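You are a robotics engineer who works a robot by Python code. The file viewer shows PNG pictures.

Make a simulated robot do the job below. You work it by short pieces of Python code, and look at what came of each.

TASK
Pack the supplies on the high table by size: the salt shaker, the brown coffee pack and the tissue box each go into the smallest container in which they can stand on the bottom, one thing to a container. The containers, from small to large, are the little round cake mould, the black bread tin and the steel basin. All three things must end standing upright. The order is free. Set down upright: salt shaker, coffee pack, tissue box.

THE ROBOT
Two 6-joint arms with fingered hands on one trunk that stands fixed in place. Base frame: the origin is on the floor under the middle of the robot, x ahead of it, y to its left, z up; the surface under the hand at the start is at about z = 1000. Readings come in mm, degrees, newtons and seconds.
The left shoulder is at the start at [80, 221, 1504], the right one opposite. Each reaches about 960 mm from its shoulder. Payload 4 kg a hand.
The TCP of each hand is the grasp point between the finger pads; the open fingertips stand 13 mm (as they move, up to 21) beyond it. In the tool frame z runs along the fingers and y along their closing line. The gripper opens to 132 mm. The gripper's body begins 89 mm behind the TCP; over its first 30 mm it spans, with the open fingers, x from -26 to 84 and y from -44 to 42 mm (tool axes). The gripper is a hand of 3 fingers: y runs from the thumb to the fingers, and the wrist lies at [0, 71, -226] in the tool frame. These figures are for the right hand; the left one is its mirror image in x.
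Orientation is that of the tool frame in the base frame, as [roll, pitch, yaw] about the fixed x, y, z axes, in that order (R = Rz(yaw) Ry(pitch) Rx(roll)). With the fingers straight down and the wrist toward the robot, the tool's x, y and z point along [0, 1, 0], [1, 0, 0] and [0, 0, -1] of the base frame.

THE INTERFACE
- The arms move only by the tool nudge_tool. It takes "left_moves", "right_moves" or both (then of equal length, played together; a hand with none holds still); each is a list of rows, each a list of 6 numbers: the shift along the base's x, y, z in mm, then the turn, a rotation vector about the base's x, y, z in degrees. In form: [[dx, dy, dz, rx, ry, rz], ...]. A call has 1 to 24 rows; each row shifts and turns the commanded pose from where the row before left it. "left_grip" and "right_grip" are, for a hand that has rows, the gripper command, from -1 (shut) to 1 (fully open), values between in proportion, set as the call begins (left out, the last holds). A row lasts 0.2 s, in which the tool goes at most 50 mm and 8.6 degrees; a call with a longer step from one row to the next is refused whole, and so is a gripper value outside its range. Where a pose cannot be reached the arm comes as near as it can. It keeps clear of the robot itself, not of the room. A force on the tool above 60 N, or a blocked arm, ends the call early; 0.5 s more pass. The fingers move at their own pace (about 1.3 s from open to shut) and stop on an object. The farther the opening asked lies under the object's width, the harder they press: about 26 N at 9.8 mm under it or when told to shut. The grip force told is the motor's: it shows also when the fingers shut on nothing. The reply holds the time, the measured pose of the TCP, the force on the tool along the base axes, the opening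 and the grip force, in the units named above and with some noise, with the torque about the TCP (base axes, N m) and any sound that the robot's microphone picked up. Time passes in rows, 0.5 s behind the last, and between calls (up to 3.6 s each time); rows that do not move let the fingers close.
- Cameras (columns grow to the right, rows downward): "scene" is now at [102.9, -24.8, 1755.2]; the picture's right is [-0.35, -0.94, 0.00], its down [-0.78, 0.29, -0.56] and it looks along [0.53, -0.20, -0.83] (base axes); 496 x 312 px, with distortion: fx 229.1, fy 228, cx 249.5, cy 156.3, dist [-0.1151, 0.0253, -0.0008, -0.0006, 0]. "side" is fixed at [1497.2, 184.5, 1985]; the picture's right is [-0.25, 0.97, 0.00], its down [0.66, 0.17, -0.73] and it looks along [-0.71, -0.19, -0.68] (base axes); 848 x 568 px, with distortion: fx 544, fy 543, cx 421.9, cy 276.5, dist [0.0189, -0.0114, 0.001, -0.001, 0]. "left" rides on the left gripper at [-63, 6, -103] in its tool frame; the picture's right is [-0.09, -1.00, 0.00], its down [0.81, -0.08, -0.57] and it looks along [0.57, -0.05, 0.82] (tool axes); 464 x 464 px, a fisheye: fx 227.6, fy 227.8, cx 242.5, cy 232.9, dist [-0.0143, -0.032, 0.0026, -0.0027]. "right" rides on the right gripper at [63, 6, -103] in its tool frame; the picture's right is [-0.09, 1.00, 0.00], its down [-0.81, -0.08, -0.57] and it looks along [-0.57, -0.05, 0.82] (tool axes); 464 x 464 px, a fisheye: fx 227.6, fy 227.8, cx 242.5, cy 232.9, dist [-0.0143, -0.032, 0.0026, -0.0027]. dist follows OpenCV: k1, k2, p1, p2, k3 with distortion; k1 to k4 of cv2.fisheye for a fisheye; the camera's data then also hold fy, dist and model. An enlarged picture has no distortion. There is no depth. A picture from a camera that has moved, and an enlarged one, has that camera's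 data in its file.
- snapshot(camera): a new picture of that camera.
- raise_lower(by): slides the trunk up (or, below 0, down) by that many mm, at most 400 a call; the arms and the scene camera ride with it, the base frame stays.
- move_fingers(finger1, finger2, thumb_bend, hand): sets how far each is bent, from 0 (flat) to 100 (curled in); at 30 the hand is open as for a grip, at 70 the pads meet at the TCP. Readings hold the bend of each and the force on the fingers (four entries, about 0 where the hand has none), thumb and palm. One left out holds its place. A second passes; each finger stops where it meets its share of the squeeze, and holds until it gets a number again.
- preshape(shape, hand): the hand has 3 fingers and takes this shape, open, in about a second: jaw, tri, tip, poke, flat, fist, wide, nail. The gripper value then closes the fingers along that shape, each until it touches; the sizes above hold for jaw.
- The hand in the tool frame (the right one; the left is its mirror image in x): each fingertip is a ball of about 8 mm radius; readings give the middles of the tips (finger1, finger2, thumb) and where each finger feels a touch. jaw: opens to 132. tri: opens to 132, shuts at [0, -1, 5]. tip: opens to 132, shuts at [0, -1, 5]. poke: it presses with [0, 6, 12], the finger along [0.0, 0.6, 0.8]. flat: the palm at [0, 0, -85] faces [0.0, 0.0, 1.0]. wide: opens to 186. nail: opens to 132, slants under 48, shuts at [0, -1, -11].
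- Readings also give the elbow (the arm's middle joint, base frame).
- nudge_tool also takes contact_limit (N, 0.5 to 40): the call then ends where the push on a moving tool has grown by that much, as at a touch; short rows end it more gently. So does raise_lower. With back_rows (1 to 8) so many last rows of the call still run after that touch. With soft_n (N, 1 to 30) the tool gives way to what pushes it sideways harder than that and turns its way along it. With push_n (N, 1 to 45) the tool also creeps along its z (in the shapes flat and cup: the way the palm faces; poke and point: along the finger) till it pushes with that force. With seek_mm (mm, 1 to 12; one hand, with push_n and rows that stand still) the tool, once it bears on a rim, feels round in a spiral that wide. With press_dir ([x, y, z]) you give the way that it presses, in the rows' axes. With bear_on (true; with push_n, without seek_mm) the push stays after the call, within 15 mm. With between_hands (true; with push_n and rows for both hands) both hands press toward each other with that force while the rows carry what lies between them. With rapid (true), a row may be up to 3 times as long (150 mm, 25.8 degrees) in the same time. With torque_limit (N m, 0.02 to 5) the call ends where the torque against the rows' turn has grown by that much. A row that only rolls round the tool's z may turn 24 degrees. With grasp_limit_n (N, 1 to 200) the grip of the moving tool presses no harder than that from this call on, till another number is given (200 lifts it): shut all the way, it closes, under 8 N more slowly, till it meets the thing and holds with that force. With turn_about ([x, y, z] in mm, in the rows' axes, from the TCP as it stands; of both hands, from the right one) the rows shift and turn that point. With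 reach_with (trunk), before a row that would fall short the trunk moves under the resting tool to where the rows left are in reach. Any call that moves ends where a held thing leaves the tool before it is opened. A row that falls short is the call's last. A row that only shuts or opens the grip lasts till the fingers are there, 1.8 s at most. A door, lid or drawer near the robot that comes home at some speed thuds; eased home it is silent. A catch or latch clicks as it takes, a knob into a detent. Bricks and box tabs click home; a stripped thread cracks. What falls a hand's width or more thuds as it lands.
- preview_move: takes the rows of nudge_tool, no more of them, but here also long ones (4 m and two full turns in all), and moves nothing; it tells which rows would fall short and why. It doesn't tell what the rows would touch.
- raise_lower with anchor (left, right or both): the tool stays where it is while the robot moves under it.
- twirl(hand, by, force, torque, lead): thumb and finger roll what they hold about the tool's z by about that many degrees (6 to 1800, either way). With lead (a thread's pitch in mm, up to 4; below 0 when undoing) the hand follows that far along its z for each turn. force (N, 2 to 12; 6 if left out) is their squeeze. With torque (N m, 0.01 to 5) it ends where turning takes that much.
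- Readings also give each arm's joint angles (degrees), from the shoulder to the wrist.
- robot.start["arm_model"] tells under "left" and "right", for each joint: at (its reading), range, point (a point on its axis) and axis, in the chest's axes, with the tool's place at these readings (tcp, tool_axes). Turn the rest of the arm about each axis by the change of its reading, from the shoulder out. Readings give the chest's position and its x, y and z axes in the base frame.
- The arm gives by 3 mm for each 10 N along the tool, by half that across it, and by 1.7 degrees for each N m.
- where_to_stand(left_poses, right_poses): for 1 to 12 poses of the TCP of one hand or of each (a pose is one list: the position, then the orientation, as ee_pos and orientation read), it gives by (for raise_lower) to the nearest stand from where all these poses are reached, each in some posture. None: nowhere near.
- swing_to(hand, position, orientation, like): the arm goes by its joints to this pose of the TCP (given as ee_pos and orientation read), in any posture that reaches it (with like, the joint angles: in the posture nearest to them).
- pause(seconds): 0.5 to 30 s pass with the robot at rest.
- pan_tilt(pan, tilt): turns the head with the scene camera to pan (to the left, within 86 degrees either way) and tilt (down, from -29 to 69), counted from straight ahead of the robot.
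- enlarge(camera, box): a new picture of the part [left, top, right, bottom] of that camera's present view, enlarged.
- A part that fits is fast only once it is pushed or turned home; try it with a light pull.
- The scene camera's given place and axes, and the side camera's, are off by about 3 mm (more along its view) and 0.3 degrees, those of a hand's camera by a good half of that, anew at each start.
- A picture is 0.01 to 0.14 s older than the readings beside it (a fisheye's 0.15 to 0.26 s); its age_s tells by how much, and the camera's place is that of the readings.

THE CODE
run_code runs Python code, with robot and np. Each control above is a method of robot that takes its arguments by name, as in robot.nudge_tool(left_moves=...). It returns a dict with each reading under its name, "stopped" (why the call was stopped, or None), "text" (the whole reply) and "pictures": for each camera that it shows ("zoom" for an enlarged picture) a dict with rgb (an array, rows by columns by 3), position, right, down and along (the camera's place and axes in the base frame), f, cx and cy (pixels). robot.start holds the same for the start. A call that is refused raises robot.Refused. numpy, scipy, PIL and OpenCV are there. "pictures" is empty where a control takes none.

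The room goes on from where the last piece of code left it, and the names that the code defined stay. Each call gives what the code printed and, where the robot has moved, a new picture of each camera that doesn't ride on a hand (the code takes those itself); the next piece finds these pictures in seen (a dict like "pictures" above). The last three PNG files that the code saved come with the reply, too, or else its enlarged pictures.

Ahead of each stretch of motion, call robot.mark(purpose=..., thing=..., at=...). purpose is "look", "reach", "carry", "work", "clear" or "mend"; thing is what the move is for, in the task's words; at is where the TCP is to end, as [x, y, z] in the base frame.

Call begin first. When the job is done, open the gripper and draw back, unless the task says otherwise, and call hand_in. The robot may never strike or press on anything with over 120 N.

Request:
begin()

```text
The code runs in /workdir/runs/start0.
time_s: 0.0
left_ee_pos: [529.0, 681.0, 1082.0]
left_orientation: [-179.9, 0.0, 90.0]
left_force: [0.5, 1.6, -0.3]
left_ft_torque: [-0.01, 0.02, -0.05]
left_grip_width: 132.0
left_grasp_force: 0.1
left_shape: jaw
left_bend: [30.0, 30.0, 30.0]
left_finger forces: [0.1, 0.0, 0.1, 0.1, 0.1, 0.1]
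left_fingertips: [[-12.0, 74.1, 4.4], [11.5, 74.1, 5.9], [0.2, -74.3, 4.0]]
left_joint angles: [41.8, 63.9, 0.0, 22.0, -28.1, -115.0, -47.1]
left_elbow: [341.4, 457.1, 1373.3]
right_ee_pos: [529.0, -680.6, 1084.6]
right_orientation: [-179.9, 0.0, 89.9]
right_force: [0.0, -0.6, 0.6]
right_ft_torque: [0.02, -0.01, 0.01]
right_grip_width: 132.0
right_grasp_force: 0.0
right_shape: jaw
right_bend: [30.0, 30.0, 30.0]
right_finger forces: [0.0, 0.0, 0.0, 0.1, 0.1, 0.0]
right_fingertips: [[11.3, 73.8, 5.2], [-11.3, 74.2, 5.2], [-0.3, -74.9, 3.4]]
right_joint angles: [41.8, 63.4, 0.0, 23.1, -28.3, -115.6, -47.5]
right_elbow: [340.4, -456.3, 1371.0]
trunk travel left (down, up): [-756.0, 84.0]
chest position: [4.6, 1.1, 1503.6]
chest axes: [[1.0, 0.0, -0.0034], [0.0, 1.0, 0.0], [0.0034, 0.0, 1.0]]
head pan, tilt: [-20.3, 55.6]
at 0 s; pictures: scene, side
```

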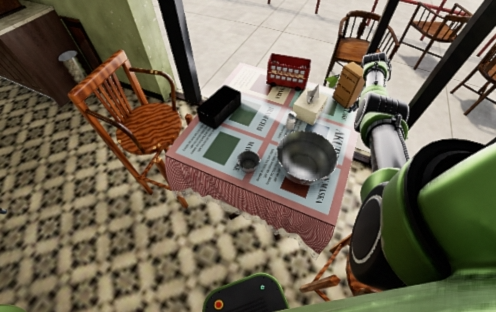

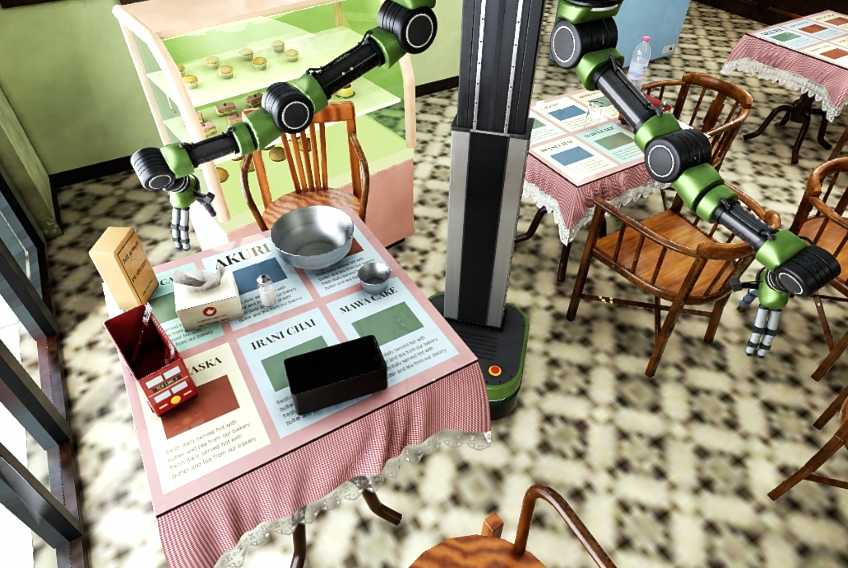

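```python
import numpy as np, cv2
from PIL import Image
print(robot.start.keys())
for k,v in robot.start['pictures'].items():
    print(k,{a:b for a,b in v.items() if a!='rgb'})
print(robot.start['arm_model'])
Z={}
r=robot.enlarge(camera='side',box=[70,180,430,430]); Z['s_all']=r['pictures']['zoom']
print({a:b for a,b in Z['s_all'].items() if a!='rgb'},Z['s_all']['rgb'].shape)
r=robot.enlarge(camera='scene',box=[180,40,380,210]); Z['h_all']=r['pictures']['zoom']
print({a:b for a,b in Z['h_all'].items() if a!='rgb'},Z['h_all']['rgb'].shape)
```

```text
dict_keys(['stopped', 'text', 'time_s', 'left_ee_pos', 'left_orientation', 'left_force', 'left_ft_torque', 'left_grip_width', 'left_grasp_force', 'left_shape', 'left_bend', 'left_finger forces', 'left_fingertips', 'left_joint angles', 'left_elbow', 'right_ee_pos', 'right_orientation', 'right_force', 'right_ft_torque', 'right_grip_width', 'right_grasp_force', 'right_shape', 'right_bend', 'right_finger forces', 'right_fingertips', 'right_joint angles', 'right_elbow', 'trunk travel left (down, up)', 'chest position', 'chest axes', 'head pan, tilt', 'pictures', 'arm_model'])
scene {'position': array([ 102.9,  -24.8, 1755.2]), 'right': array([-0.3464, -0.9381,  0.0012]), 'down': array([-0.7763,  0.2859, -0.5618]), 'along': array([ 0.5267, -0.1955, -0.8273]), 'f': 229.1, 'cx': 249.5, 'cy': 156.3, 'fy': 228.0, 'dist': array([-0.1151,  0.0253, -0.0008, -0.0006,  0.    ]), 'model': 'radial', 'age_s': 0.025}
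right {'position': array([ 534.1, -618.8, 1185.6]), 'right': array([ 9.958e-01, -9.180e-02, -8.000e-04]), 'down': array([-0.0747, -0.8147,  0.5751]), 'along': array([-0.0534, -0.5726, -0.8181]), 'f': 227.6, 'cx': 242.5, 'cy': 232.9, 'fy': 227.8, 'dist': array([-0.0143, -0.032 ,  0.0026, -0.0027]), 'model': 'fisheye', 'age_s': 0.195}
left {'position': array([ 535.4,  617.8, 1186.7]), 'right': array([-9.958e-01, -9.240e-02, -1.000e-04]), 'down': array([-0.0757,  0.815 ,  0.5744]), 'along': array([-0.053 ,  0.572 , -0.8185]), 'f': 227.6, 'cx': 242.5, 'cy': 232.9, 'fy': 227.8, 'dist': array([-0.0143, -0.032 ,  0.0026, -0.0027]), 'model': 'fisheye', 'age_s': 0.16}
side {'position': array([1497.2,  184.5, 1985. ]), 'right': array([-0.2544,  0.9671,  0.    ]), 'down': array([ 0.6585,  0.1732, -0.7323]), 'along': array([-0.7083, -0.1863, -0.6809]), 'f': 544.0, 'cx': 421.9, 'cy': 276.5, 'fy': 543.0, 'dist': array([ 0.0189, -0.0114,  0.001 , -0.001 ,  0.    ]), 'model': 'radial', 'age_s': 0.064}
{'left': {'at': [41.8, 63.88, 0.0, 21.99, -28.1, -114.96, -47.14], 'range': [[-107.0, 107.0], [-66.0, 124.0], [0.0, 0.0], [2.0, 147.0], [-164.0, 164.0], [-115.0, 115.0], [-172.0, 172.0]], 'point': [[74.6, 220.8, 104.0], [74.9, 220.8, 0.4], [150.4, 288.2, -48.9], [338.8, 456.4, -129.7], [418.3, 527.4, -175.2], [591.3, 682.0, -191.3], [546.6, 681.9, -245.2]], 'axis': [[-0.0034, 0.0, 1.0], [0.6666, -0.7454, 0.0022], [0.0, 0.0, 0.0], [0.6666, -0.7454, 0.0022], [-0.7437, -0.6648, 0.0694], [0.5643, -0.6801, -0.468], [0.6387, 0.0006, 0.7694]], 'slides': [False, False, False, False, False, False, False], 'tcp': [521.8, 681.9, -417.3], 'tool_axes': [[-0.0005, 1.0, -0.0004], [1.0, 0.0005, 0.0053], [0.0053, -0.0004, -1.0]]}, 'right': {'at': [41.8, 63.44, 0.0, 23.14, -28.26, -115.57, -47.52], 'range':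 [[-107.0, 107.0], [-66.0, 124.0], [0.0, 0.0], [2.0, 147.0], [-164.0, 164.0], [-115.0, 115.0], [-172.0, 172.0]], 'point': [[74.6, -220.8, 104.0], [74.9, -220.8, 0.4], [150.1, -287.9, -49.6], [338.1, -455.7, -132.4], [418.0, -527.0, -176.6], [591.1, -681.8, -189.9], [546.4, -681.8, -243.7]], 'axis': [[0.0034, 0.0, -1.0], [-0.6666, -0.7454, -0.0022], [0.0, 0.0, 0.0], [-0.6666, -0.7454, -0.0022], [0.7443, -0.6654, -0.0572], [-0.5676, -0.6754, 0.4708], [-0.6386, 0.0003, -0.7695]], 'slides': [False, False, False, False, False, False, False], 'tcp': [521.6, -681.7, -415.8], 'tool_axes': [[0.0001, 1.0, 0.0003], [1.0, -0.0001, 0.0054], [0.0054, 0.0003, -1.0]]}}
{'position': array([1497.2,  184.5, 1985. ]), 'right': array([-0.2544,  0.9671,  0.    ]), 'down': array([ 0.6585,  0.1732, -0.7323]), 'along': array([-0.7083, -0.1863, -0.6809]), 'f': 1243.9, 'cx': 813.8, 'cy': 220.9, 'age_s': 0.064} (572, 848, 3)
{'position': array([ 102.9,  -24.8, 1755.2]), 'right': array([-0.3464, -0.9381,  0.0012]), 'down': array([-0.7763,  0.2859, -0.5618]), 'along': array([ 0.5267, -0.1955, -0.8273]), 'f': 393.4, 'cx': 190.0, 'cy': 214.4, 'age_s': 0.025} (312, 496, 3)
at 0 s; pictures: 002_zoom.png, 003_zoom.png
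```

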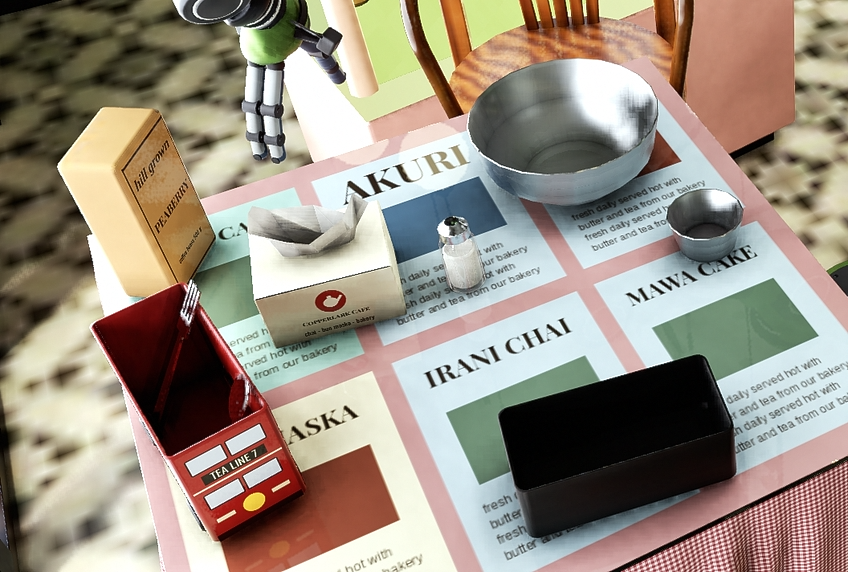

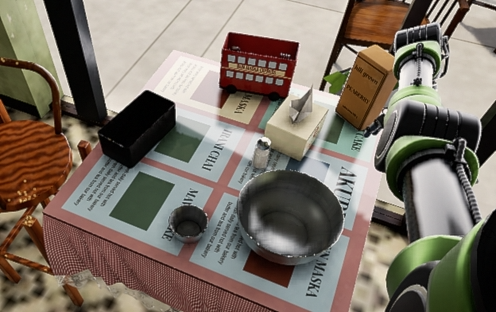

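```python
def zoom(name,cam,box,scale=1):
    r=robot.enlarge(camera=cam,box=box); Z[name]=r['pictures']['zoom']
    p=Z[name]
    print(name,{a:b for a,b in p.items() if a in('f','cx','cy')},p['rgb'].shape)
    return p
zoom('s_cof','side',[70,215,220,315])
zoom('s_tis','side',[160,250,295,340])
zoom('s_bas','side',[255,195,405,295])
```

```text
s_cof {'f': 3112.9, 'cx': 1998.6, 'cy': 351.9} (572, 848, 3)
s_tis {'f': 3443.6, 'cx': 1649.2, 'cy': 168.9} (572, 848, 3)
s_bas {'f': 3084.7, 'cx': 943.7, 'cy': 464.6} (572, 848, 3)
at 0 s; pictures: 004_zoom.png, 005_zoom.png, 006_zoom.png
```

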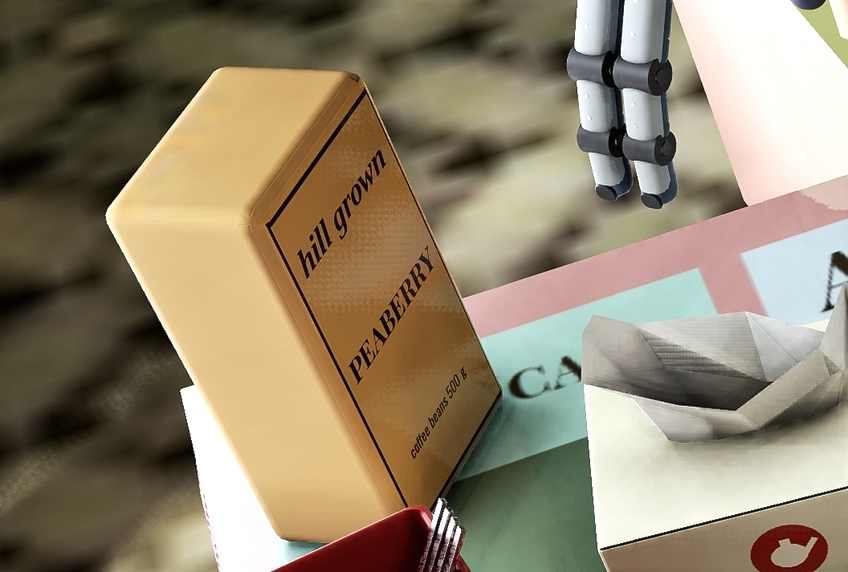

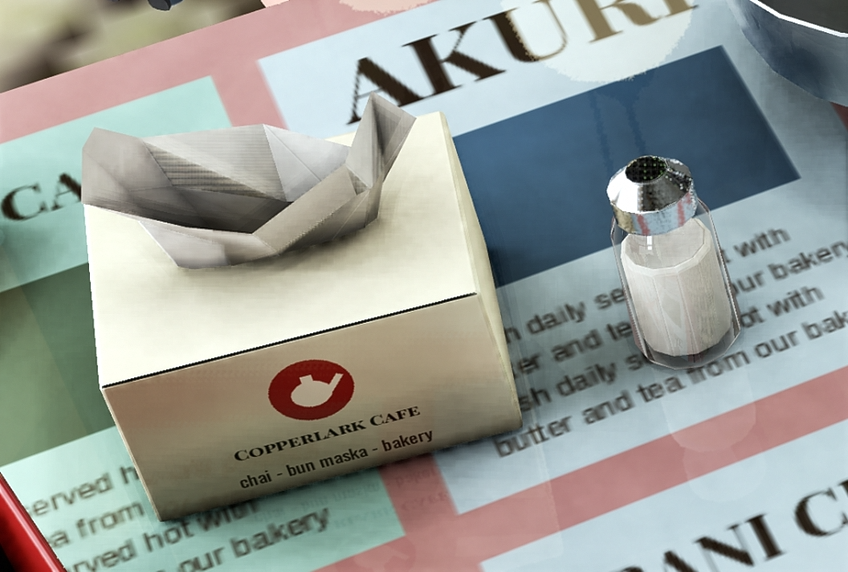

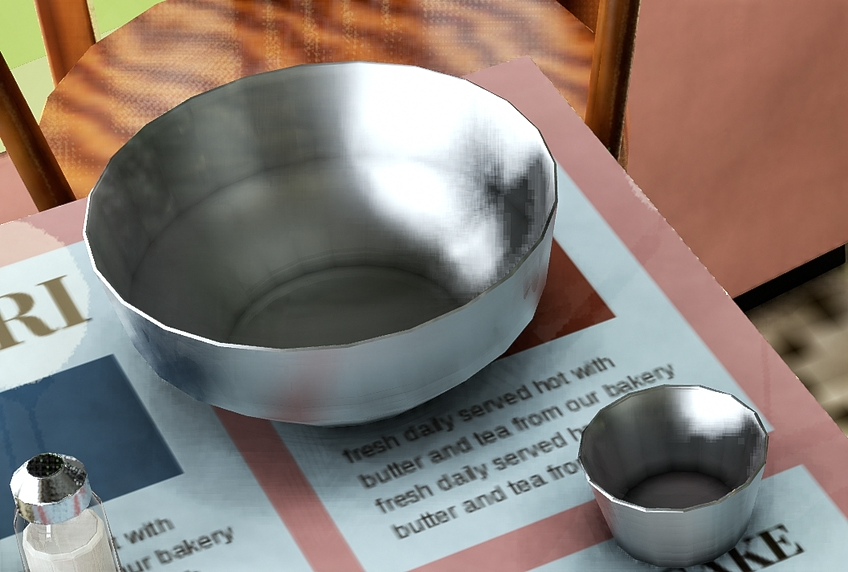

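```python
zoom('s_tin','side',[265,325,400,415])
zoom('s_mou','side',[315,240,415,310])
zoom('s_sal','side',[220,262,310,322])
```

```text
s_tin {'f': 3426.8, 'cx': 985.4, 'cy': -302.8} (572, 848, 3)
s_mou {'f': 4434.5, 'cx': 887.0, 'cy': 298.1} (572, 848, 3)
s_sal {'f': 5154.3, 'cx': 1906.5, 'cy': 139.2} (572, 848, 3)
at 0 s; pictures: 007_zoom.png, 008_zoom.png, 009_zoom.png
```

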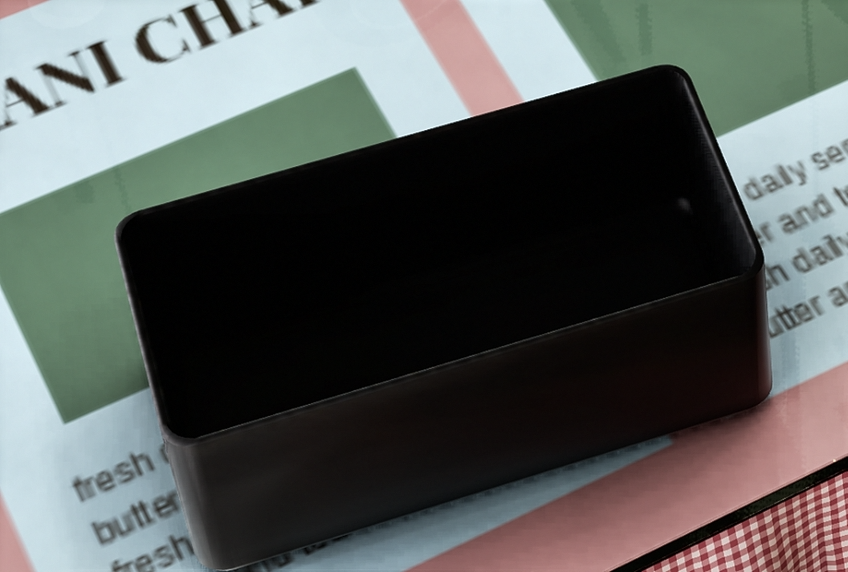

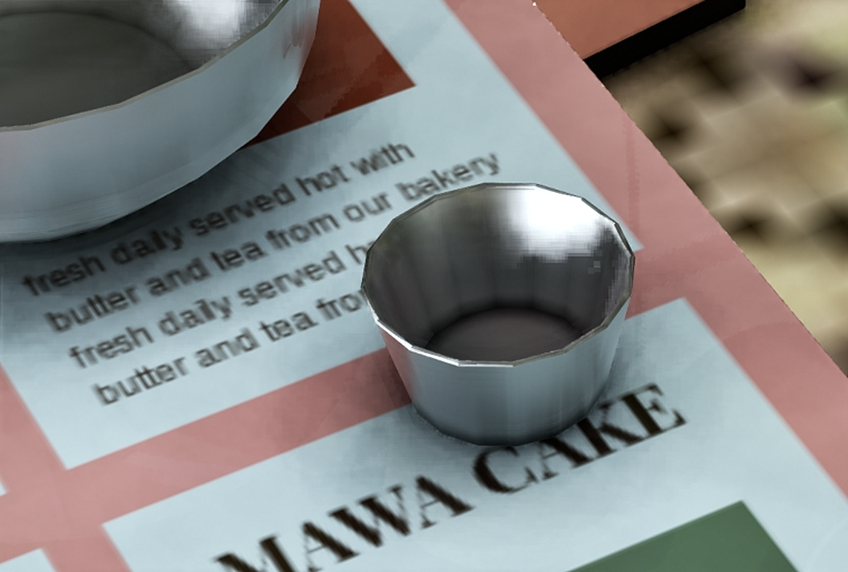

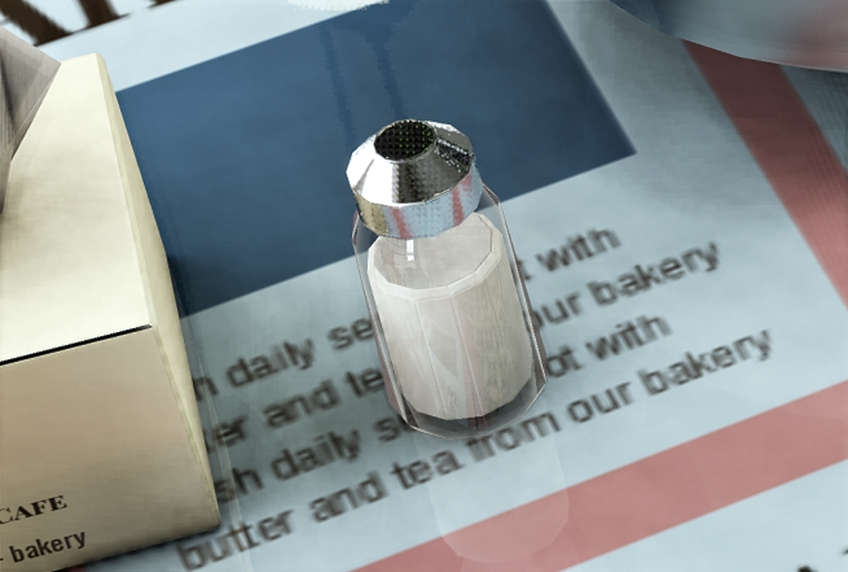

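```python
zoom('h_cof','scene',[285,52,375,128])
zoom('h_bas','scene',[260,108,360,192])
zoom('h_tin','scene',[180,78,270,138])
```

```text
h_cof {'f': 865.1, 'cx': -70.9, 'cy': 419.4} (312, 496, 3)
h_bas {'f': 818.7, 'cx': 25.0, 'cy': 179.1} (312, 496, 3)
h_tin {'f': 1149.9, 'cx': 374.2, 'cy': 403.8} (312, 496, 3)
at 0 s; pictures: 010_zoom.png, 011_zoom.png, 012_zoom.png
```

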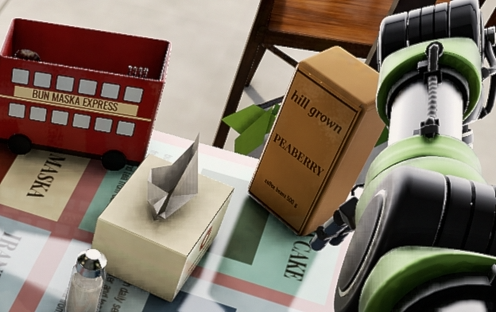

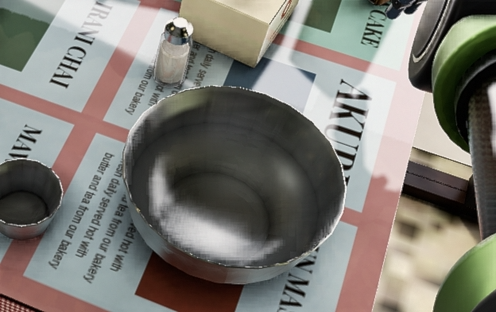

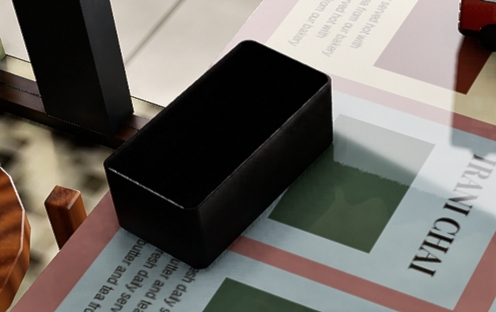

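```python
zoom('h_mou','scene',[212,135,292,185])
zoom('h_sal','scene',[262,84,342,140])
r=robot.snapshot(camera='right'); Z['r0']=r['pictures']['right']
Image.fromarray(Z['r0']['rgb']).resize((928,928),Image.LANCZOS).save('r0.png')
Image.fromarray(Z['h_mou']['rgb']).resize((992,624),Image.LANCZOS).save('h_mou.png')
Image.fromarray(Z['h_sal']['rgb']).resize((992,624),Image.LANCZOS).save('h_sal.png')
```

```text
h_mou {'f': 1412.2, 'cx': 232.4, 'cy': 132.4} (312, 496, 3)
h_sal {'f': 1221.6, 'cx': -39.8, 'cy': 399.1} (312, 496, 3)
at 0 s; pictures: r0.png, h_mou.png, h_sal.png
```

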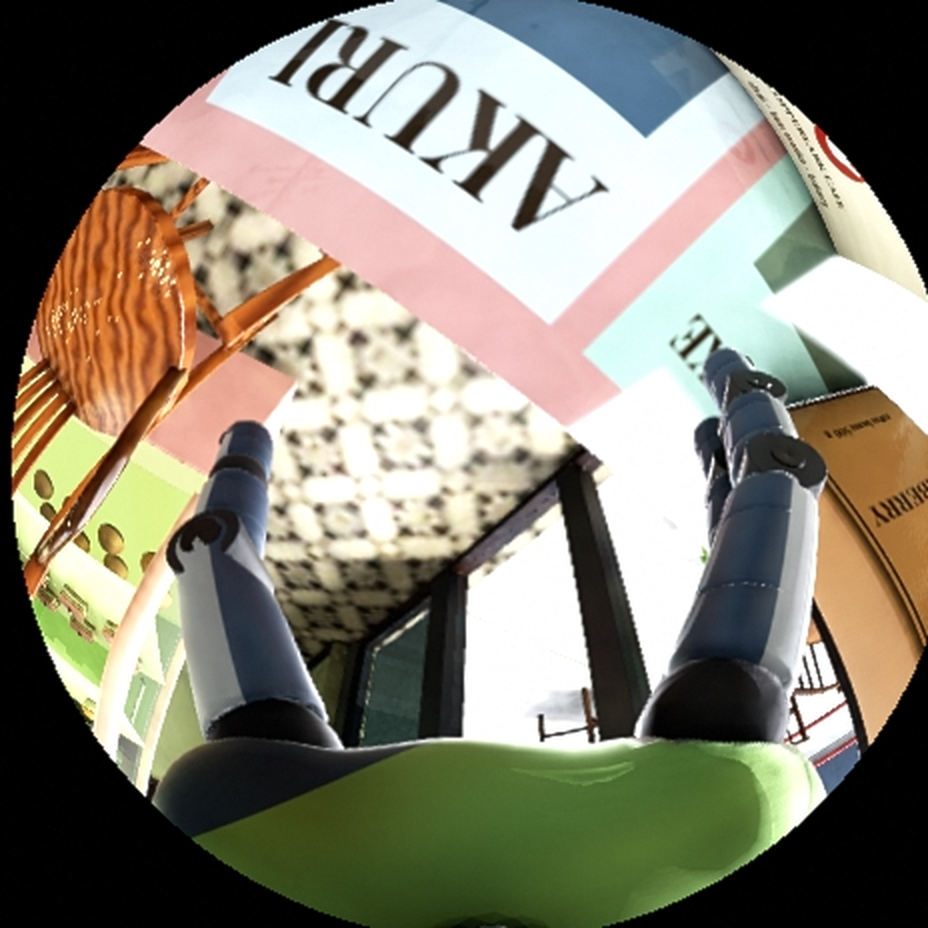

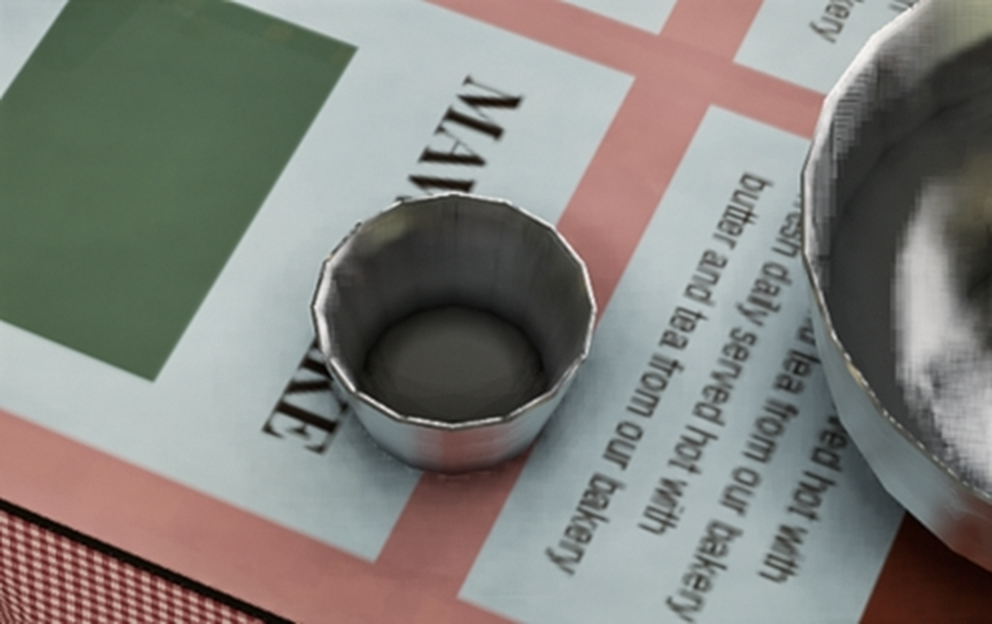

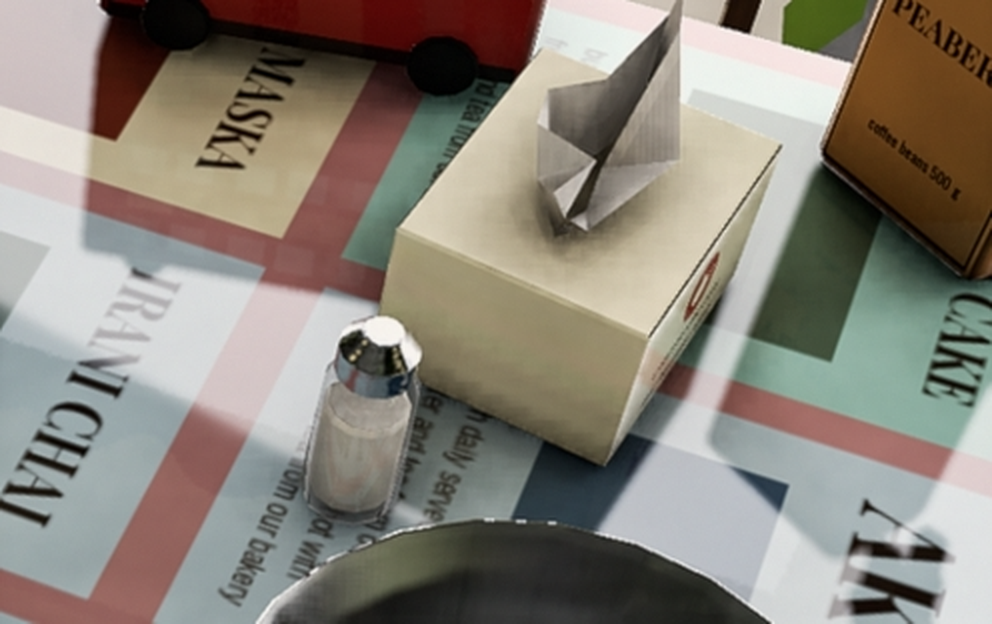

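```python
def ray(p,u,v):
    fy=p.get('fy',p['f'])
    x=(u-p['cx'])/p['f']; y=(v-p['cy'])/fy
    m=p.get('model')
    if m=='fisheye':
        q=cv2.fisheye.undistortPoints(np.array([[[x,y]]],float),np.eye(3),np.array(p['dist'],float)); 
        # robust
        td=np.hypot(x,y); k=p['dist']; t=td
        for _ in range(30):
            f_=t*(1+k[0]*t**2+k[1]*t**4+k[2]*t**6+k[3]*t**8)-td
            d_=1+3*k[0]*t**2+5*k[1]*t**4+7*k[2]*t**6+9*k[3]*t**8
            t-=f_/d_
        d=np.sin(t)*(x*p['right']+y*p['down'])/max(td,1e-9)+np.cos(t)*p['along']
        return np.array(p['position'],float),d/np.linalg.norm(d)
    if m=='radial':
        q=cv2.undistortPoints(np.array([[[x,y]]],float),np.eye(3),np.array(p['dist'],float))[0,0]; x,y=q
    d=x*p['right']+y*p['down']+p['along']
    return np.array(p['position'],float),d/np.linalg.norm(d)
def proj(p,X):
    X=np.atleast_2d(np.array(X,float))-p['position']
    M=np.linalg.inv(np.stack([p['right'],p['down'],p['along']],1))
    c=X@M.T
    fy=p.get('fy',p['f']); m=p.get('model')
    if m=='fisheye':
        r=np.hypot(c[:,0],c[:,1]); t=np.arctan2(r,c[:,2]); k=p['dist']
        td=t*(1+k[0]*t**2+k[1]*t**4+k[2]*t**6+k[3]*t**8)
        x=c[:,0]/np.maximum(r,1e-9)*td; y=c[:,1]/np.maximum(r,1e-9)*td
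    else:
        x=c[:,0]/c[:,2]; y=c[:,1]/c[:,2]
        if m=='radial':
            k1,k2,p1,p2,k3=p['dist']; r2=x*x+y*y; s=1+k1*r2+k2*r2*r2+k3*r2**3
            x,y=x*s+2*p1*x*y+p2*(r2+2*x*x), y*s+p1*(r2+2*y*y)+2*p2*x*y
    return np.stack([x*p['f']+p['cx'],y*fy+p['cy']],1)
def onz(p,u,v,z):
    o,d=ray(p,u,v); return o+d*(z-o[2])/d[2]
def tri(*obs):
    A=np.zeros((3,3));b=np.zeros(3);R=[]
    for p,u,v in obs:
        o,d=ray(p,u,v);M=np.eye(3)-np.outer(d,d);A+=M;b+=M@o;R.append((o,M))
    X=np.linalg.solve(A,b)
    return X.round(1),[round(float(np.linalg.norm(M@(X-o))),1) for o,M in R]
def h2(name,u,v): return (Z[name],(u+.5)/2-.5,(v+.5)/2-.5)
def r2(u,v): return (Z['r0'],(u+.5)/2-.5,(v+.5)/2-.5)
print('MAWA card corner near KE', tri(h2('h_mou',376,561),(Z['s_mou'],685,297)))
print('card corner M', tri(h2('h_mou',635,76),(Z['s_mou'],103,524)))
print('card2 corner', tri(h2('h_mou',711,104),(Z['s_mou'],68,469)))
print('card2 corner', tri(h2('h_mou',458,598),(Z['s_mou'],643,248)))
print('green corner', tri(h2('h_mou',154,381),(Z['s_mou'],743,501)))
print('green corner irani', tri((Z['h_tin'],369,252),(Z['s_tin'],357,67)))
print('cake card corner', tri(r2(583,355),(Z['s_tis'],211,76)))
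print('akuri card corner', tri(r2(552,324),(Z['s_tis'],258,59)))
print('blue corner', tri(r2(647,137),h2('h_sal',787,485)))
print('salt top', tri(h2('h_sal',381,331),(Z['s_sal'],405,139)))
print('tissue top near-left', tri(h2('h_sal',399,230),(Z['s_tis'],477,293)))
print('tissue top near-right', tri(h2('h_sal',648,337),(Z['s_tis'],441,112)))
print('tissue top far-right', tri(h2('h_sal',782,146),(Z['s_tis'],84,204)))
print('tissue top far-left', tri(h2('h_sal',545,48),(Z['s_tis'],103,387)))
```

```text
MAWA card corner near KE (array([ 491.5, -144.1, 1002.3]), [3.8, 3.8])
card corner M (array([ 636.4, -287.7, 1002.2]), [4.2, 4.2])
card2 corner (array([ 616.8, -307.3, 1002. ]), [4.3, 4.3])
card2 corner (array([ 471.8, -163.8, 1001.6]), [4.5, 4.5])
green corner (array([ 575.8, -100. , 1002.2]), [4.0, 4.0])
green corner irani (array([ 734.5, -257.4, 1002.7]), [3.7, 3.7])
cake card corner (array([ 572.3, -698.1,  998.4]), [4.3, 4.3])
akuri card corner (array([ 558.9, -682.1, 1000.9]), [4.7, 4.7])
blue corner (array([ 605.8, -593.3,  995.6]), [3.5, 3.5])
salt top (array([ 667.5, -423.7, 1092. ]), [4.7, 4.7])
tissue top near-left (array([ 730. , -465.2, 1075.2]), [4.4, 4.4])
tissue top near-right (array([ 642.9, -528.7, 1075.5]), [4.3, 4.3])
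tissue top far-right (array([ 722.6, -637.7, 1072.5]), [3.8, 3.8])
tissue top far-left (array([ 808.3, -572.8, 1075.6]), [3.8, 3.8])
at 0 s; pictures: none, as the robot has not moved
```

```python
from scipy.spatial.transform import Rotation as Rot
def RM(o): return Rot.from_euler('xyz',o,degrees=True).as_matrix()
st=robot.start
zoom('s_rh','side',[135,170,255,260])
zoom('s_lh','side',[705,280,825,370])
for h,n in (('right','s_rh'),('left','s_lh')):
    R=RM(st[h+'_orientation']); T=np.array(st[h+'_ee_pos'])
    tips=np.array(st[h+'_fingertips'])@R.T+T
    im=Z[n]['rgb'].copy(); uv=proj(Z[n],tips); print(tips,uv)
    for u,v in uv: cv2.circle(im,(int(round(u)),int(round(v))),3,(255,0,0),-1)
    Image.fromarray(im).save(n+'.png')
```

```text
s_rh {'f': 3459.4, 'cx': 1859.8, 'cy': 677.0} (572, 848, 3)
s_lh {'f': 3459.4, 'cx': -1748.9, 'cy': -20.4} (572, 848, 3)
[[ 602.81042171 -669.42880641 1079.27120269]
 [ 603.17097607 -692.02947012 1079.27050456]
 [ 454.09377045 -680.76926429 1081.33073027]] [[391.04964882 496.50844119]
 [341.43260135 488.01247534]
 [555.15370723 277.62960734]]
[[ 603.09220769  669.         1077.47067787]
 [ 603.0895897   692.5        1075.97068015]
 [ 454.69313185  681.2        1078.12968399]] [[325.05408413 455.86924963]
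 [398.98553858 472.69333084]
 [292.65603984 154.13327681]]
at 0 s; pictures: s_rh.png, s_lh.png
```

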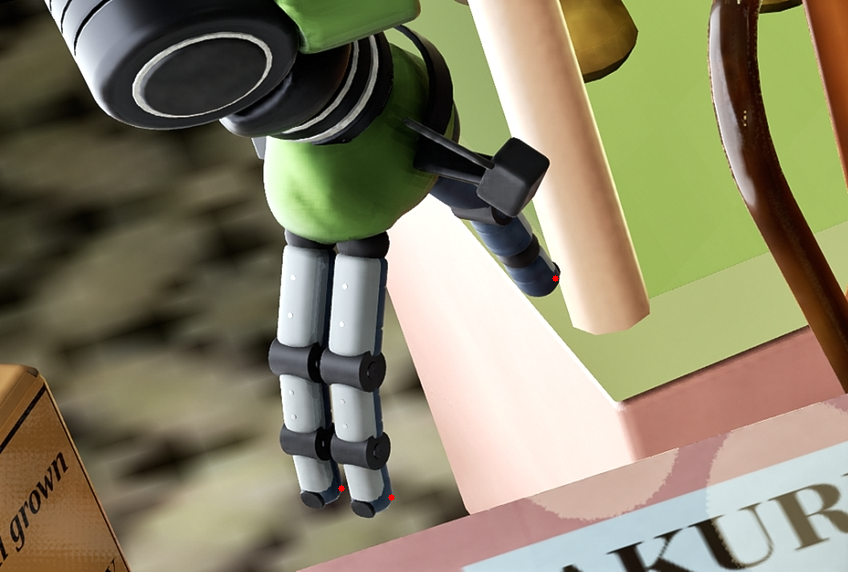

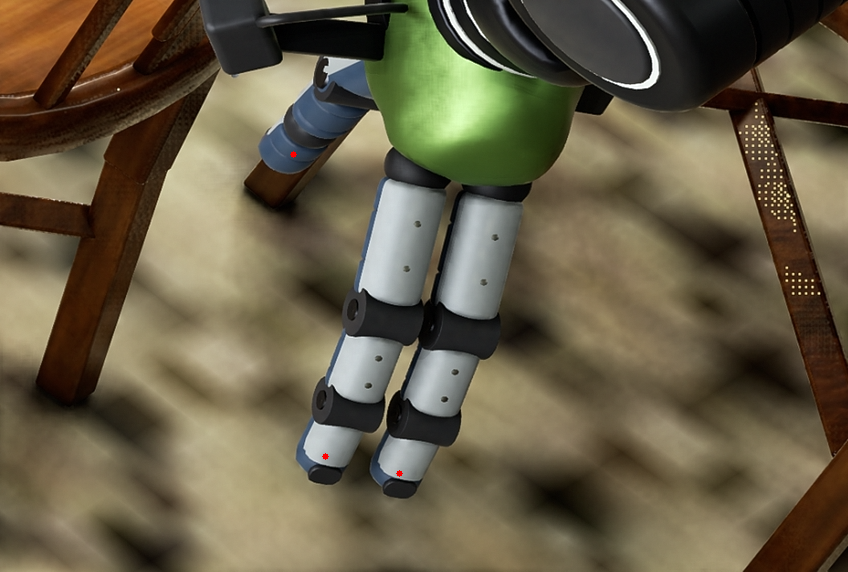

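```python
from scipy.optimize import least_squares
def camof(name): return {'s':'side','h':'scene','r':'right','l':'left'}[name[0]]
def corr(p,c):
    # c: translation (cam axes), rotvec deg (cam axes)
    A=np.stack([p['right'],p['down'],p['along']],1)
    U,_,Vt=np.linalg.svd(A);A=U@Vt
    B=A@Rot.from_rotvec(np.radians(c[3:6])).as_matrix()
    q=dict(p); q['position']=np.array(p['position'])+A@c[:3]; q['right'],q['down'],q['along']=B[:,0],B[:,1],B[:,2]
    return q
def H(n,u,v): return (n,(u+.5)/2-.5,(v+.5)/2-.5)
tabpts=[[H('h_mou',376,561),('s_mou',685,297)],[H('h_mou',635,76),('s_mou',103,524)],[H('h_mou',711,104),('s_mou',68,469)],
[H('h_mou',458,598),('s_mou',643,248)],[H('h_mou',154,381),('s_mou',743,501)],[('h_tin',369,252),('s_tin',357,67)],
[H('r0',583,355),('s_tis',211,76)],[H('r0',552,324),('s_tis',258,59)],[H('r0',647,137),H('h_sal',787,485)],
[H('h_sal',264,267),('s_all',390,363)],[H('h_sal',89,597),('s_all',578,291)],[H('h_sal',281,238),('s_all',374,372)],
]
freepts=[[H('h_sal',381,331),('s_sal',405,139)],[H('h_sal',399,230),('s_tis',477,293)],[H('h_sal',648,337),('s_tis',441,112)],[H('h_sal',545,48),('s_tis',103,387)]]
known=[]
for h,n,uv in (('right','s_rh',[(372,497),(323,488),(541,278)]),('left','s_lh',[(320,459),(394,474),(284,150)])):
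    R=RM(st[h+'_orientation']); T=np.array(st[h+'_ee_pos'])
    tips=np.array(st[h+'_fingertips'])@R.T+T
    for X,(u,v) in zip(tips,uv): known.append((X,(n,u,v)))
cams=['side','scene','right']
def BA(tabpts,freepts,known,verbose=True):
    X0=[tri(*[(Z[n],u,v) for n,u,v in o])[0] for o in tabpts+freepts]
    x0=np.r_[np.zeros(18),1000,np.concatenate([X[:2] for X in X0[:len(tabpts)]]),np.concatenate(X0[len(tabpts):]) if freepts else []]
    def res(x,ret=False):
        C={c:x[6*i:6*i+6] for i,c in enumerate(cams)}
        cache={}
        def P(n):
            if n not in cache: cache[n]=corr(Z[n],C[camof(n)])
            return cache[n]
        out=[]
        def e(X,n,u,v,s):
            o,d=ray(P(n),u,v); w=X-o; w=w-d*(w@d); return w/s
        k=19; pts=[]
        for o in tabpts:
            X=np.r_[x[k:k+2],x[18]];k+=2;pts.append(X)
            for n,u,v in o: out.append(e(X,n,u,v,0.7))
        for o in freepts:
            X=x[k:k+3];k+=3;pts.append(X)
            for n,u,v in o: out.append(e(X,n,u,v,1.0))
        for X,(n,u,v) in known: out.append(e(X,n,u,v,1.8))
        if ret: return C,pts,np.round([np.linalg.norm(o) for o in out],1)
        for c,s in zip(cams,(1,1,0.55)):
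            out.append(C[c]/(np.array([2.5,2.5,4,.25,.25,.25])*s))
        out.append([(x[18]-1000)/5])
        return np.concatenate(out)
    s=least_squares(res,x0,loss='soft_l1',f_scale=2)
    C,pts,e=res(s.x,True)
    if verbose: print({k:v.round(2) for k,v in C.items()},s.x[18]);print(e)
    return C,s.x[18],pts
C,TH,pts=BA(tabpts,freepts,known)
print(np.round(pts,1))
def P(n): return corr(Z[n],C[camof(n)])
```

```text
{'side': array([-0.21, -0.03,  4.81, -0.  ,  0.2 ,  0.01]), 'scene': array([ 1.16,  0.35, -1.36, -0.16,  0.27, -0.06]), 'right': array([ 0.49,  1.25, -0.86, -0.03,  0.02,  0.01])} 999.5918263212203
[0.3 0.3 0.1 0.2 0.2 0.2 0.8 0.8 0.2 0.2 0.7 0.5 0.3 0.4 0.8 1.2 0.4 0.5
 1.5 1.7 1.5 1.3 1.2 1.6 0.6 0.6 0.3 0.3 0.  0.  0.3 0.3 0.3 0.2 0.9 0.6
 0.3 0.8]
[[ 487.2 -144.4  999.6]
 [ 631.5 -288.3  999.6]
 [ 611.8 -307.9  999.6]
 [ 467.4 -163.9  999.6]
 [ 571.6 -100.3  999.6]
 [ 729.6 -258.3  999.6]
 [ 571.2 -694.6  999.6]
 [ 557.3 -679.8  999.6]
 [ 602.  -595.3  999.6]
 [ 791.  -447.7  999.6]
 [ 645.6 -302.3  999.6]
 [ 804.8 -460.3  999.6]
 [ 662.3 -424.1 1090.1]
 [ 724.5 -465.7 1073.1]
 [ 637.3 -528.9 1073.8]
 [ 802.4 -573.4 1073.5]]
at 0 s; pictures: none, as the robot has not moved
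```

```python
def fitcircle(obs,x0):
    # obs: list of (name,u,v); circle centre cx,cy,z,r
    rays=[ray(P(n),u,v) for n,u,v in obs]
    def res(x):
        return [np.hypot(*((o+d*(x[2]-o[2])/d[2])[:2]-x[:2]))-x[3] for o,d in rays]
    s=least_squares(res,x0); return s.x.round(1),np.round(s.fun,1)
bas=[('s_bas',u,v) for u,v in [(84,232),(88,196),(113,157),(158,118),(217,89),(286,69),(356,62),(424,68),(483,86),(529,118),(554,160),(556,206),(529,256),(480,298),(411,329),(329,346),(242,347),(167,330),(117,296)]]+[('h_bas',u,v) for u,v in [(123,155),(131,126),(152,102),(183,88),(217,86),(252,89),(285,103),(316,126),(337,158),(345,190),(338,222),(318,248),(280,265),(238,267),(190,256),(150,229),(128,196)]]
print('basin rim',fitcircle(bas,[520,-400,1080,120]))
mou=[('s_mou',u,v) for u,v in [(361,283),(368,249),(394,218),(435,195),(484,183),(535,185),(583,198),(619,224),(635,257),(630,294),(604,329),(563,354),(512,365),(458,362),(411,346),(376,319)]]+[H('h_mou',u,v) for u,v in [(312,308),(326,261),(356,224),(403,200),(457,192),(511,201),(559,229),(589,268),(598,316),(585,362),(551,401),(500,424),(443,428),(387,413),(340,376)]]
print('mould rim',fitcircle(mou,[520,-200,1050,45]))
print('mould bottom inner', fitcircle([H('h_mou',u,v) for u,v in [(364,372),(380,335),(420,310),(460,305),(505,318),(538,350),(546,378)]]+[('s_mou',u,v) for u,v in [(427,340),(460,316),(500,306),(545,310),(582,330)]],[520,-200,1003,30]))
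print('basin bottom inner', fitcircle([('h_bas',u,v) for u,v in [(175,192),(190,177),(215,171),(245,180),(266,203),(272,225)]]+[('s_bas',u,v) for u,v in [(230,335),(255,302),(300,276),(360,265),(420,276),(462,298)]],[520,-400,1003,60]))
# tin
for a,b in [((104,165),(760,268)),((190,211),(683,66)),((333,78),(119,218)),((244,38),(178,441))]:
    print('tin',tri((P('h_tin'),*a),(P('s_tin'),*b)))
print('coffee')
print(tri((P('h_cof'),298,69),(P('s_cof'),267,224)))
print(tri((P('h_cof'),360,108),(P('s_cof'),365,91)))
print(tri((P('h_cof'),301,232),(P('s_cof'),500,395)))
for n in ['h_cof','h_bas','h_tin']:
    Image.fromarray(Z[n]['rgb']).resize((992,624),Image.LANCZOS).save(n+'.png')
```

```text
basin rim (array([ 461.8, -382.3, 1090.1,  109.5]), array([ 0.7,  1.3,  0.1, -0.5, -1.6, -1.2, -0.7, -0.3,  0.3, -0.1, -0.8,
       -0.5, -0.9, -0.9, -1.7, -2.1, -0.8,  1. ,  0.1, -1.1,  1. ,  2.6,
        2.2, -1.3,  0.7, -0.7, -0.5, -1.2,  0.1,  0.7,  1.9,  1. , -0.3,
        1.3,  1.6,  0.6]))
mould rim (array([ 537.1, -188.6, 1044.8,   42.7]), array([ 0.2,  0.4,  0.2, -0.1, -0.2, -0.8, -0.2,  0.1,  0.1, -0.1,  0.2,
        0.5, -0.1, -0.7, -0.8, -0.2,  0.6,  0.2,  0.5,  0. , -0.2, -0. ,
       -0. ,  0.2,  0.1,  0.3,  0.6,  0.2, -0.2, -0.3, -0.5]))
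mould bottom inner (array([ 536.7, -188.3, 1003.4,   28.7]), array([ 0. ,  0.5, -0. , -0.3, -0.4, -0.1, -0.1,  0.7,  0.3, -0. , -0.2,
       -0.2]))
basin bottom inner (array([ 459.7, -385.2, 1000.7,   58.1]), array([-4.4, -0.3,  3. ,  3.1,  0.3, -0.1, -1.2, -1.8, -1.2, -0.7, -0.6,
        3.9]))
tin (array([ 834.5,  -62.5, 1073.3]), [0.4, 0.4])
tin (array([ 758.3, -115. , 1074.4]), [0.3, 0.3])
tin (array([ 869.8, -275.9, 1074.6]), [0.1, 0.1])
tin (array([ 947.6, -218.3, 1075.9]), [0.7, 0.7])
coffee
(array([ 762.4, -710.3, 1181.6]), [0.1, 0.1])
(array([ 678.1, -728.1, 1182.6]), [2.3, 2.3])
(array([ 677.1, -729.8, 1006.1]), [1.5, 1.5])
at 0 s; pictures: h_cof.png, h_bas.png, h_tin.png
```

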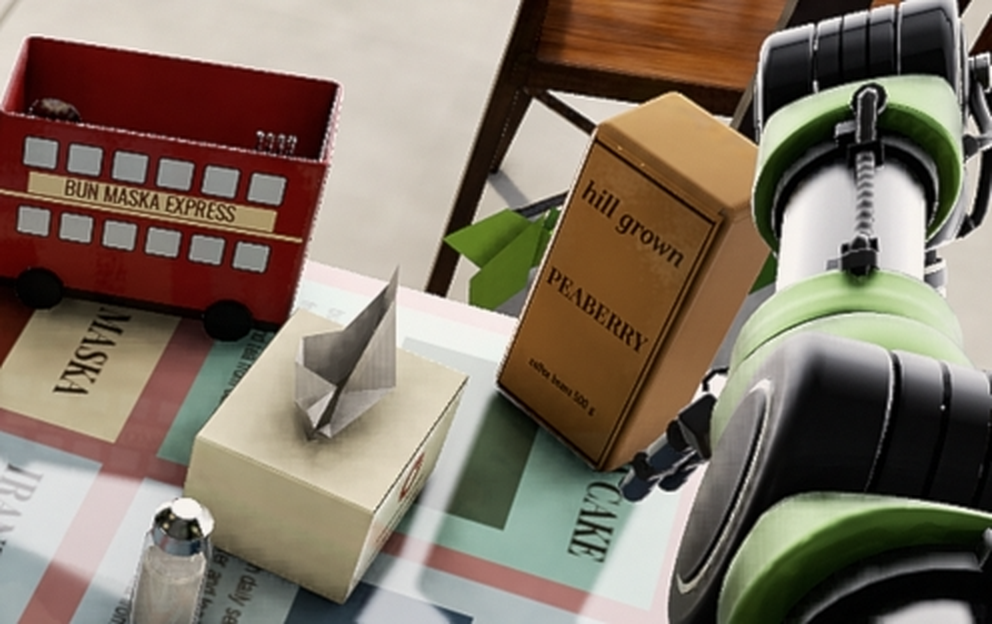

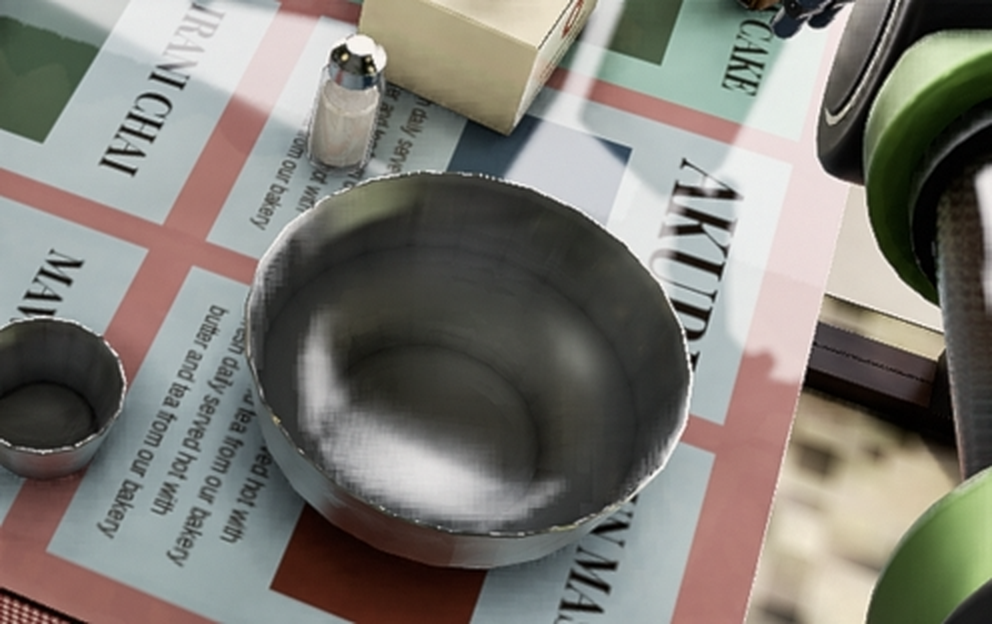

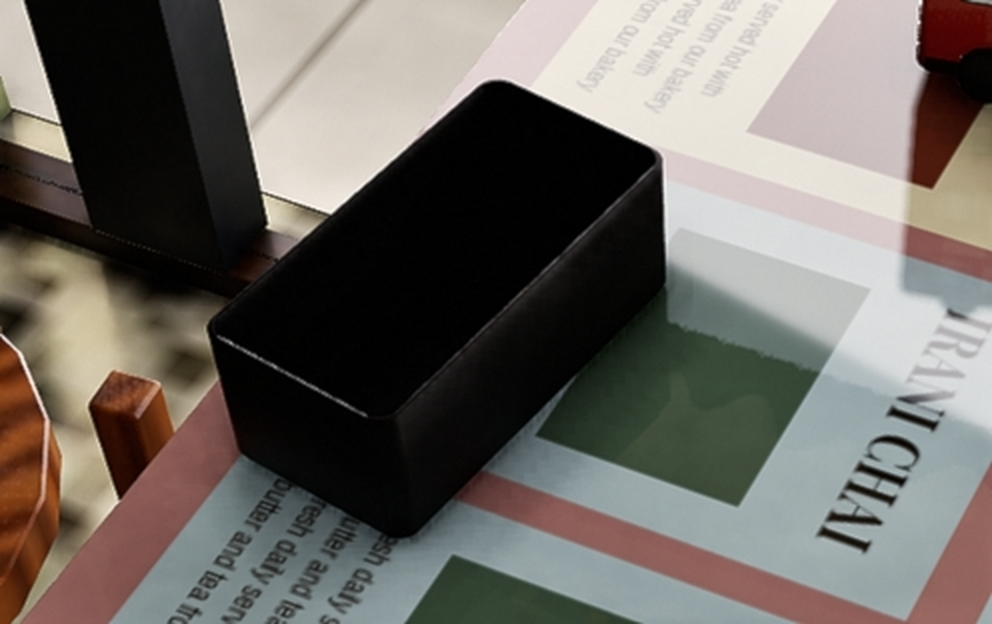

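```python
def boxpts(cx,cy,yaw,L,W,z0,z1):
    a=np.radians(yaw);e=np.array([np.cos(a),np.sin(a),0]);f=np.array([-np.sin(a),np.cos(a),0])
    return np.array([[cx,cy,z]+sx*L/2*e+sy*W/2*f for z in (z0,z1) for sx,sy in((1,1),(-1,1),(-1,-1),(1,-1))])
def drawbox(im,p,B,s=1,col=(0,255,0)):
    for i,j in [(0,1),(1,2),(2,3),(3,0),(4,5),(5,6),(6,7),(7,4),(0,4),(1,5),(2,6),(3,7)]:
        uv=proj(p,np.linspace(B[i],B[j],12)); uv=(uv+.5)*s-.5
        cv2.polylines(im,[np.round(uv*16).astype(np.int32)],False,col,1,cv2.LINE_AA,4)
def drawcirc(im,p,c,r,s=1,col=(0,255,0)):
    t=np.linspace(0,2*np.pi,60);X=np.c_[c[0]+r*np.cos(t),c[1]+r*np.sin(t),np.full(60,c[2])]
    uv=(proj(p,X)+.5)*s-.5
    cv2.polylines(im,[np.round(uv*16).astype(np.int32)],False,col,1,cv2.LINE_AA,4)
def big(p,s): 
    im=p['rgb']; return np.ascontiguousarray(cv2.resize(im,None,fx=s,fy=s,interpolation=cv2.INTER_CUBIC))
for u,v in [(219,67),(106,215),(255,222),(360,74)]: print(onz(P('s_cof'),u,v,1190).round(1))
for u,v in [(677,93),(597,127),(724,213)]: print(onz(P('h_cof'),*H('h_cof',u,v)[1:],1190).round(1))
print(onz(P('s_cof'),280,542,1002))
# tin edges
def line(n,pts,z): return np.array([onz(P(n),u,v,z)[:2] for u,v in pts])
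a=np.radians(-54.7);e=np.array([np.cos(a),np.sin(a)]);f=np.array([-np.sin(a),np.cos(a)]);c=np.array([852.5,-168])
for nm,n,pp in [('far long','s_tin',[(145,208),(400,138),(650,68)]),('end','s_tin',[(116,245),(140,335),(161,420)]),('end2','s_tin',[(692,80),(728,168),(762,250)]),('near long','s_tin',[(200,440),(480,355),(742,278)]),
   ('h far','h_tin',[H('h',u,v)[1:] for u,v in [(214,317),(345,204),(478,87)]]),('h end','h_tin',[H('h',u,v)[1:] for u,v in [(508,81),(580,114),(652,148)]]),('h end2','h_tin',[H('h',u,v)[1:] for u,v in [(219,337),(368,415)]]),('h near','h_tin',[H('h',u,v)[1:] for u,v in [(405,410),(530,290),(655,168)]])]:
    q=line(n,pp,1074.5)-c; print(nm,np.c_[q@e,q@f].round(1).tolist())
```

```text
[ 688.8 -784.5 1190. ]
[ 781.3 -765.3 1190. ]
[ 770.2 -706.3 1190. ]
[ 678.1 -725.3 1190. ]
[ 773.4 -766.9 1190. ]
[ 761.5 -706.4 1190. ]
[ 674.1 -726.1 1190. ]
[ 779.58532846 -769.11909825 1002.        ]
far long [[89.1, -49.4], [2.0, -49.0], [-86.8, -49.2]]
end [[101.0, -37.3], [100.3, 2.0], [100.1, 37.2]]
end2 [[-98.9, -38.8], [-98.8, 2.9], [-98.8, 40.1]]
near long [[90.1, 49.0], [-0.7, 48.4], [-89.1, 48.7]]
h far [[-90.5, 48.9], [-6.2, 48.6], [87.9, 49.2]]
h end [[99.0, 40.6], [99.4, 0.2], [99.2, -39.7]]
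h end2 [[-98.1, 39.3], [-97.1, -39.6]]
h near [[-86.5, -50.1], [-2.8, -49.7], [89.3, -48.4]]
at 0 s; pictures: none, as the robot has not moved
```

```python
COF=(728.5,-746,12,97,65,1000,1190)
TIS=(719.9,-551.2,-54.1,133,108,1000,1073.5)
TIN=(853,-168.4,-54.7,199,98,1000,1074.5)
ims=[]
for n,s in (('s_cof',1),('s_tis',1),('h_cof',2),('h_sal',2)):
    im=big(Z[n],s)
    for b in (COF,TIS): drawbox(im,P(n),boxpts(*b),s)
    drawcirc(im,P(n),(662.3,-424.1,1000),20,s);drawcirc(im,P(n),(662.3,-424.1,1060),20,s);drawcirc(im,P(n),(662.3,-424.1,1080),17,s)
    ims.append(im)
Image.fromarray(np.hstack(ims[:2])).save('o1.png');Image.fromarray(np.hstack(ims[2:])).save('o2.png')
r=robot.enlarge(camera='right',box=[330,0,464,330]); Z['r_z']=r['pictures']['zoom']
```

```text
at 0 s; pictures: o1.png, o2.png
```

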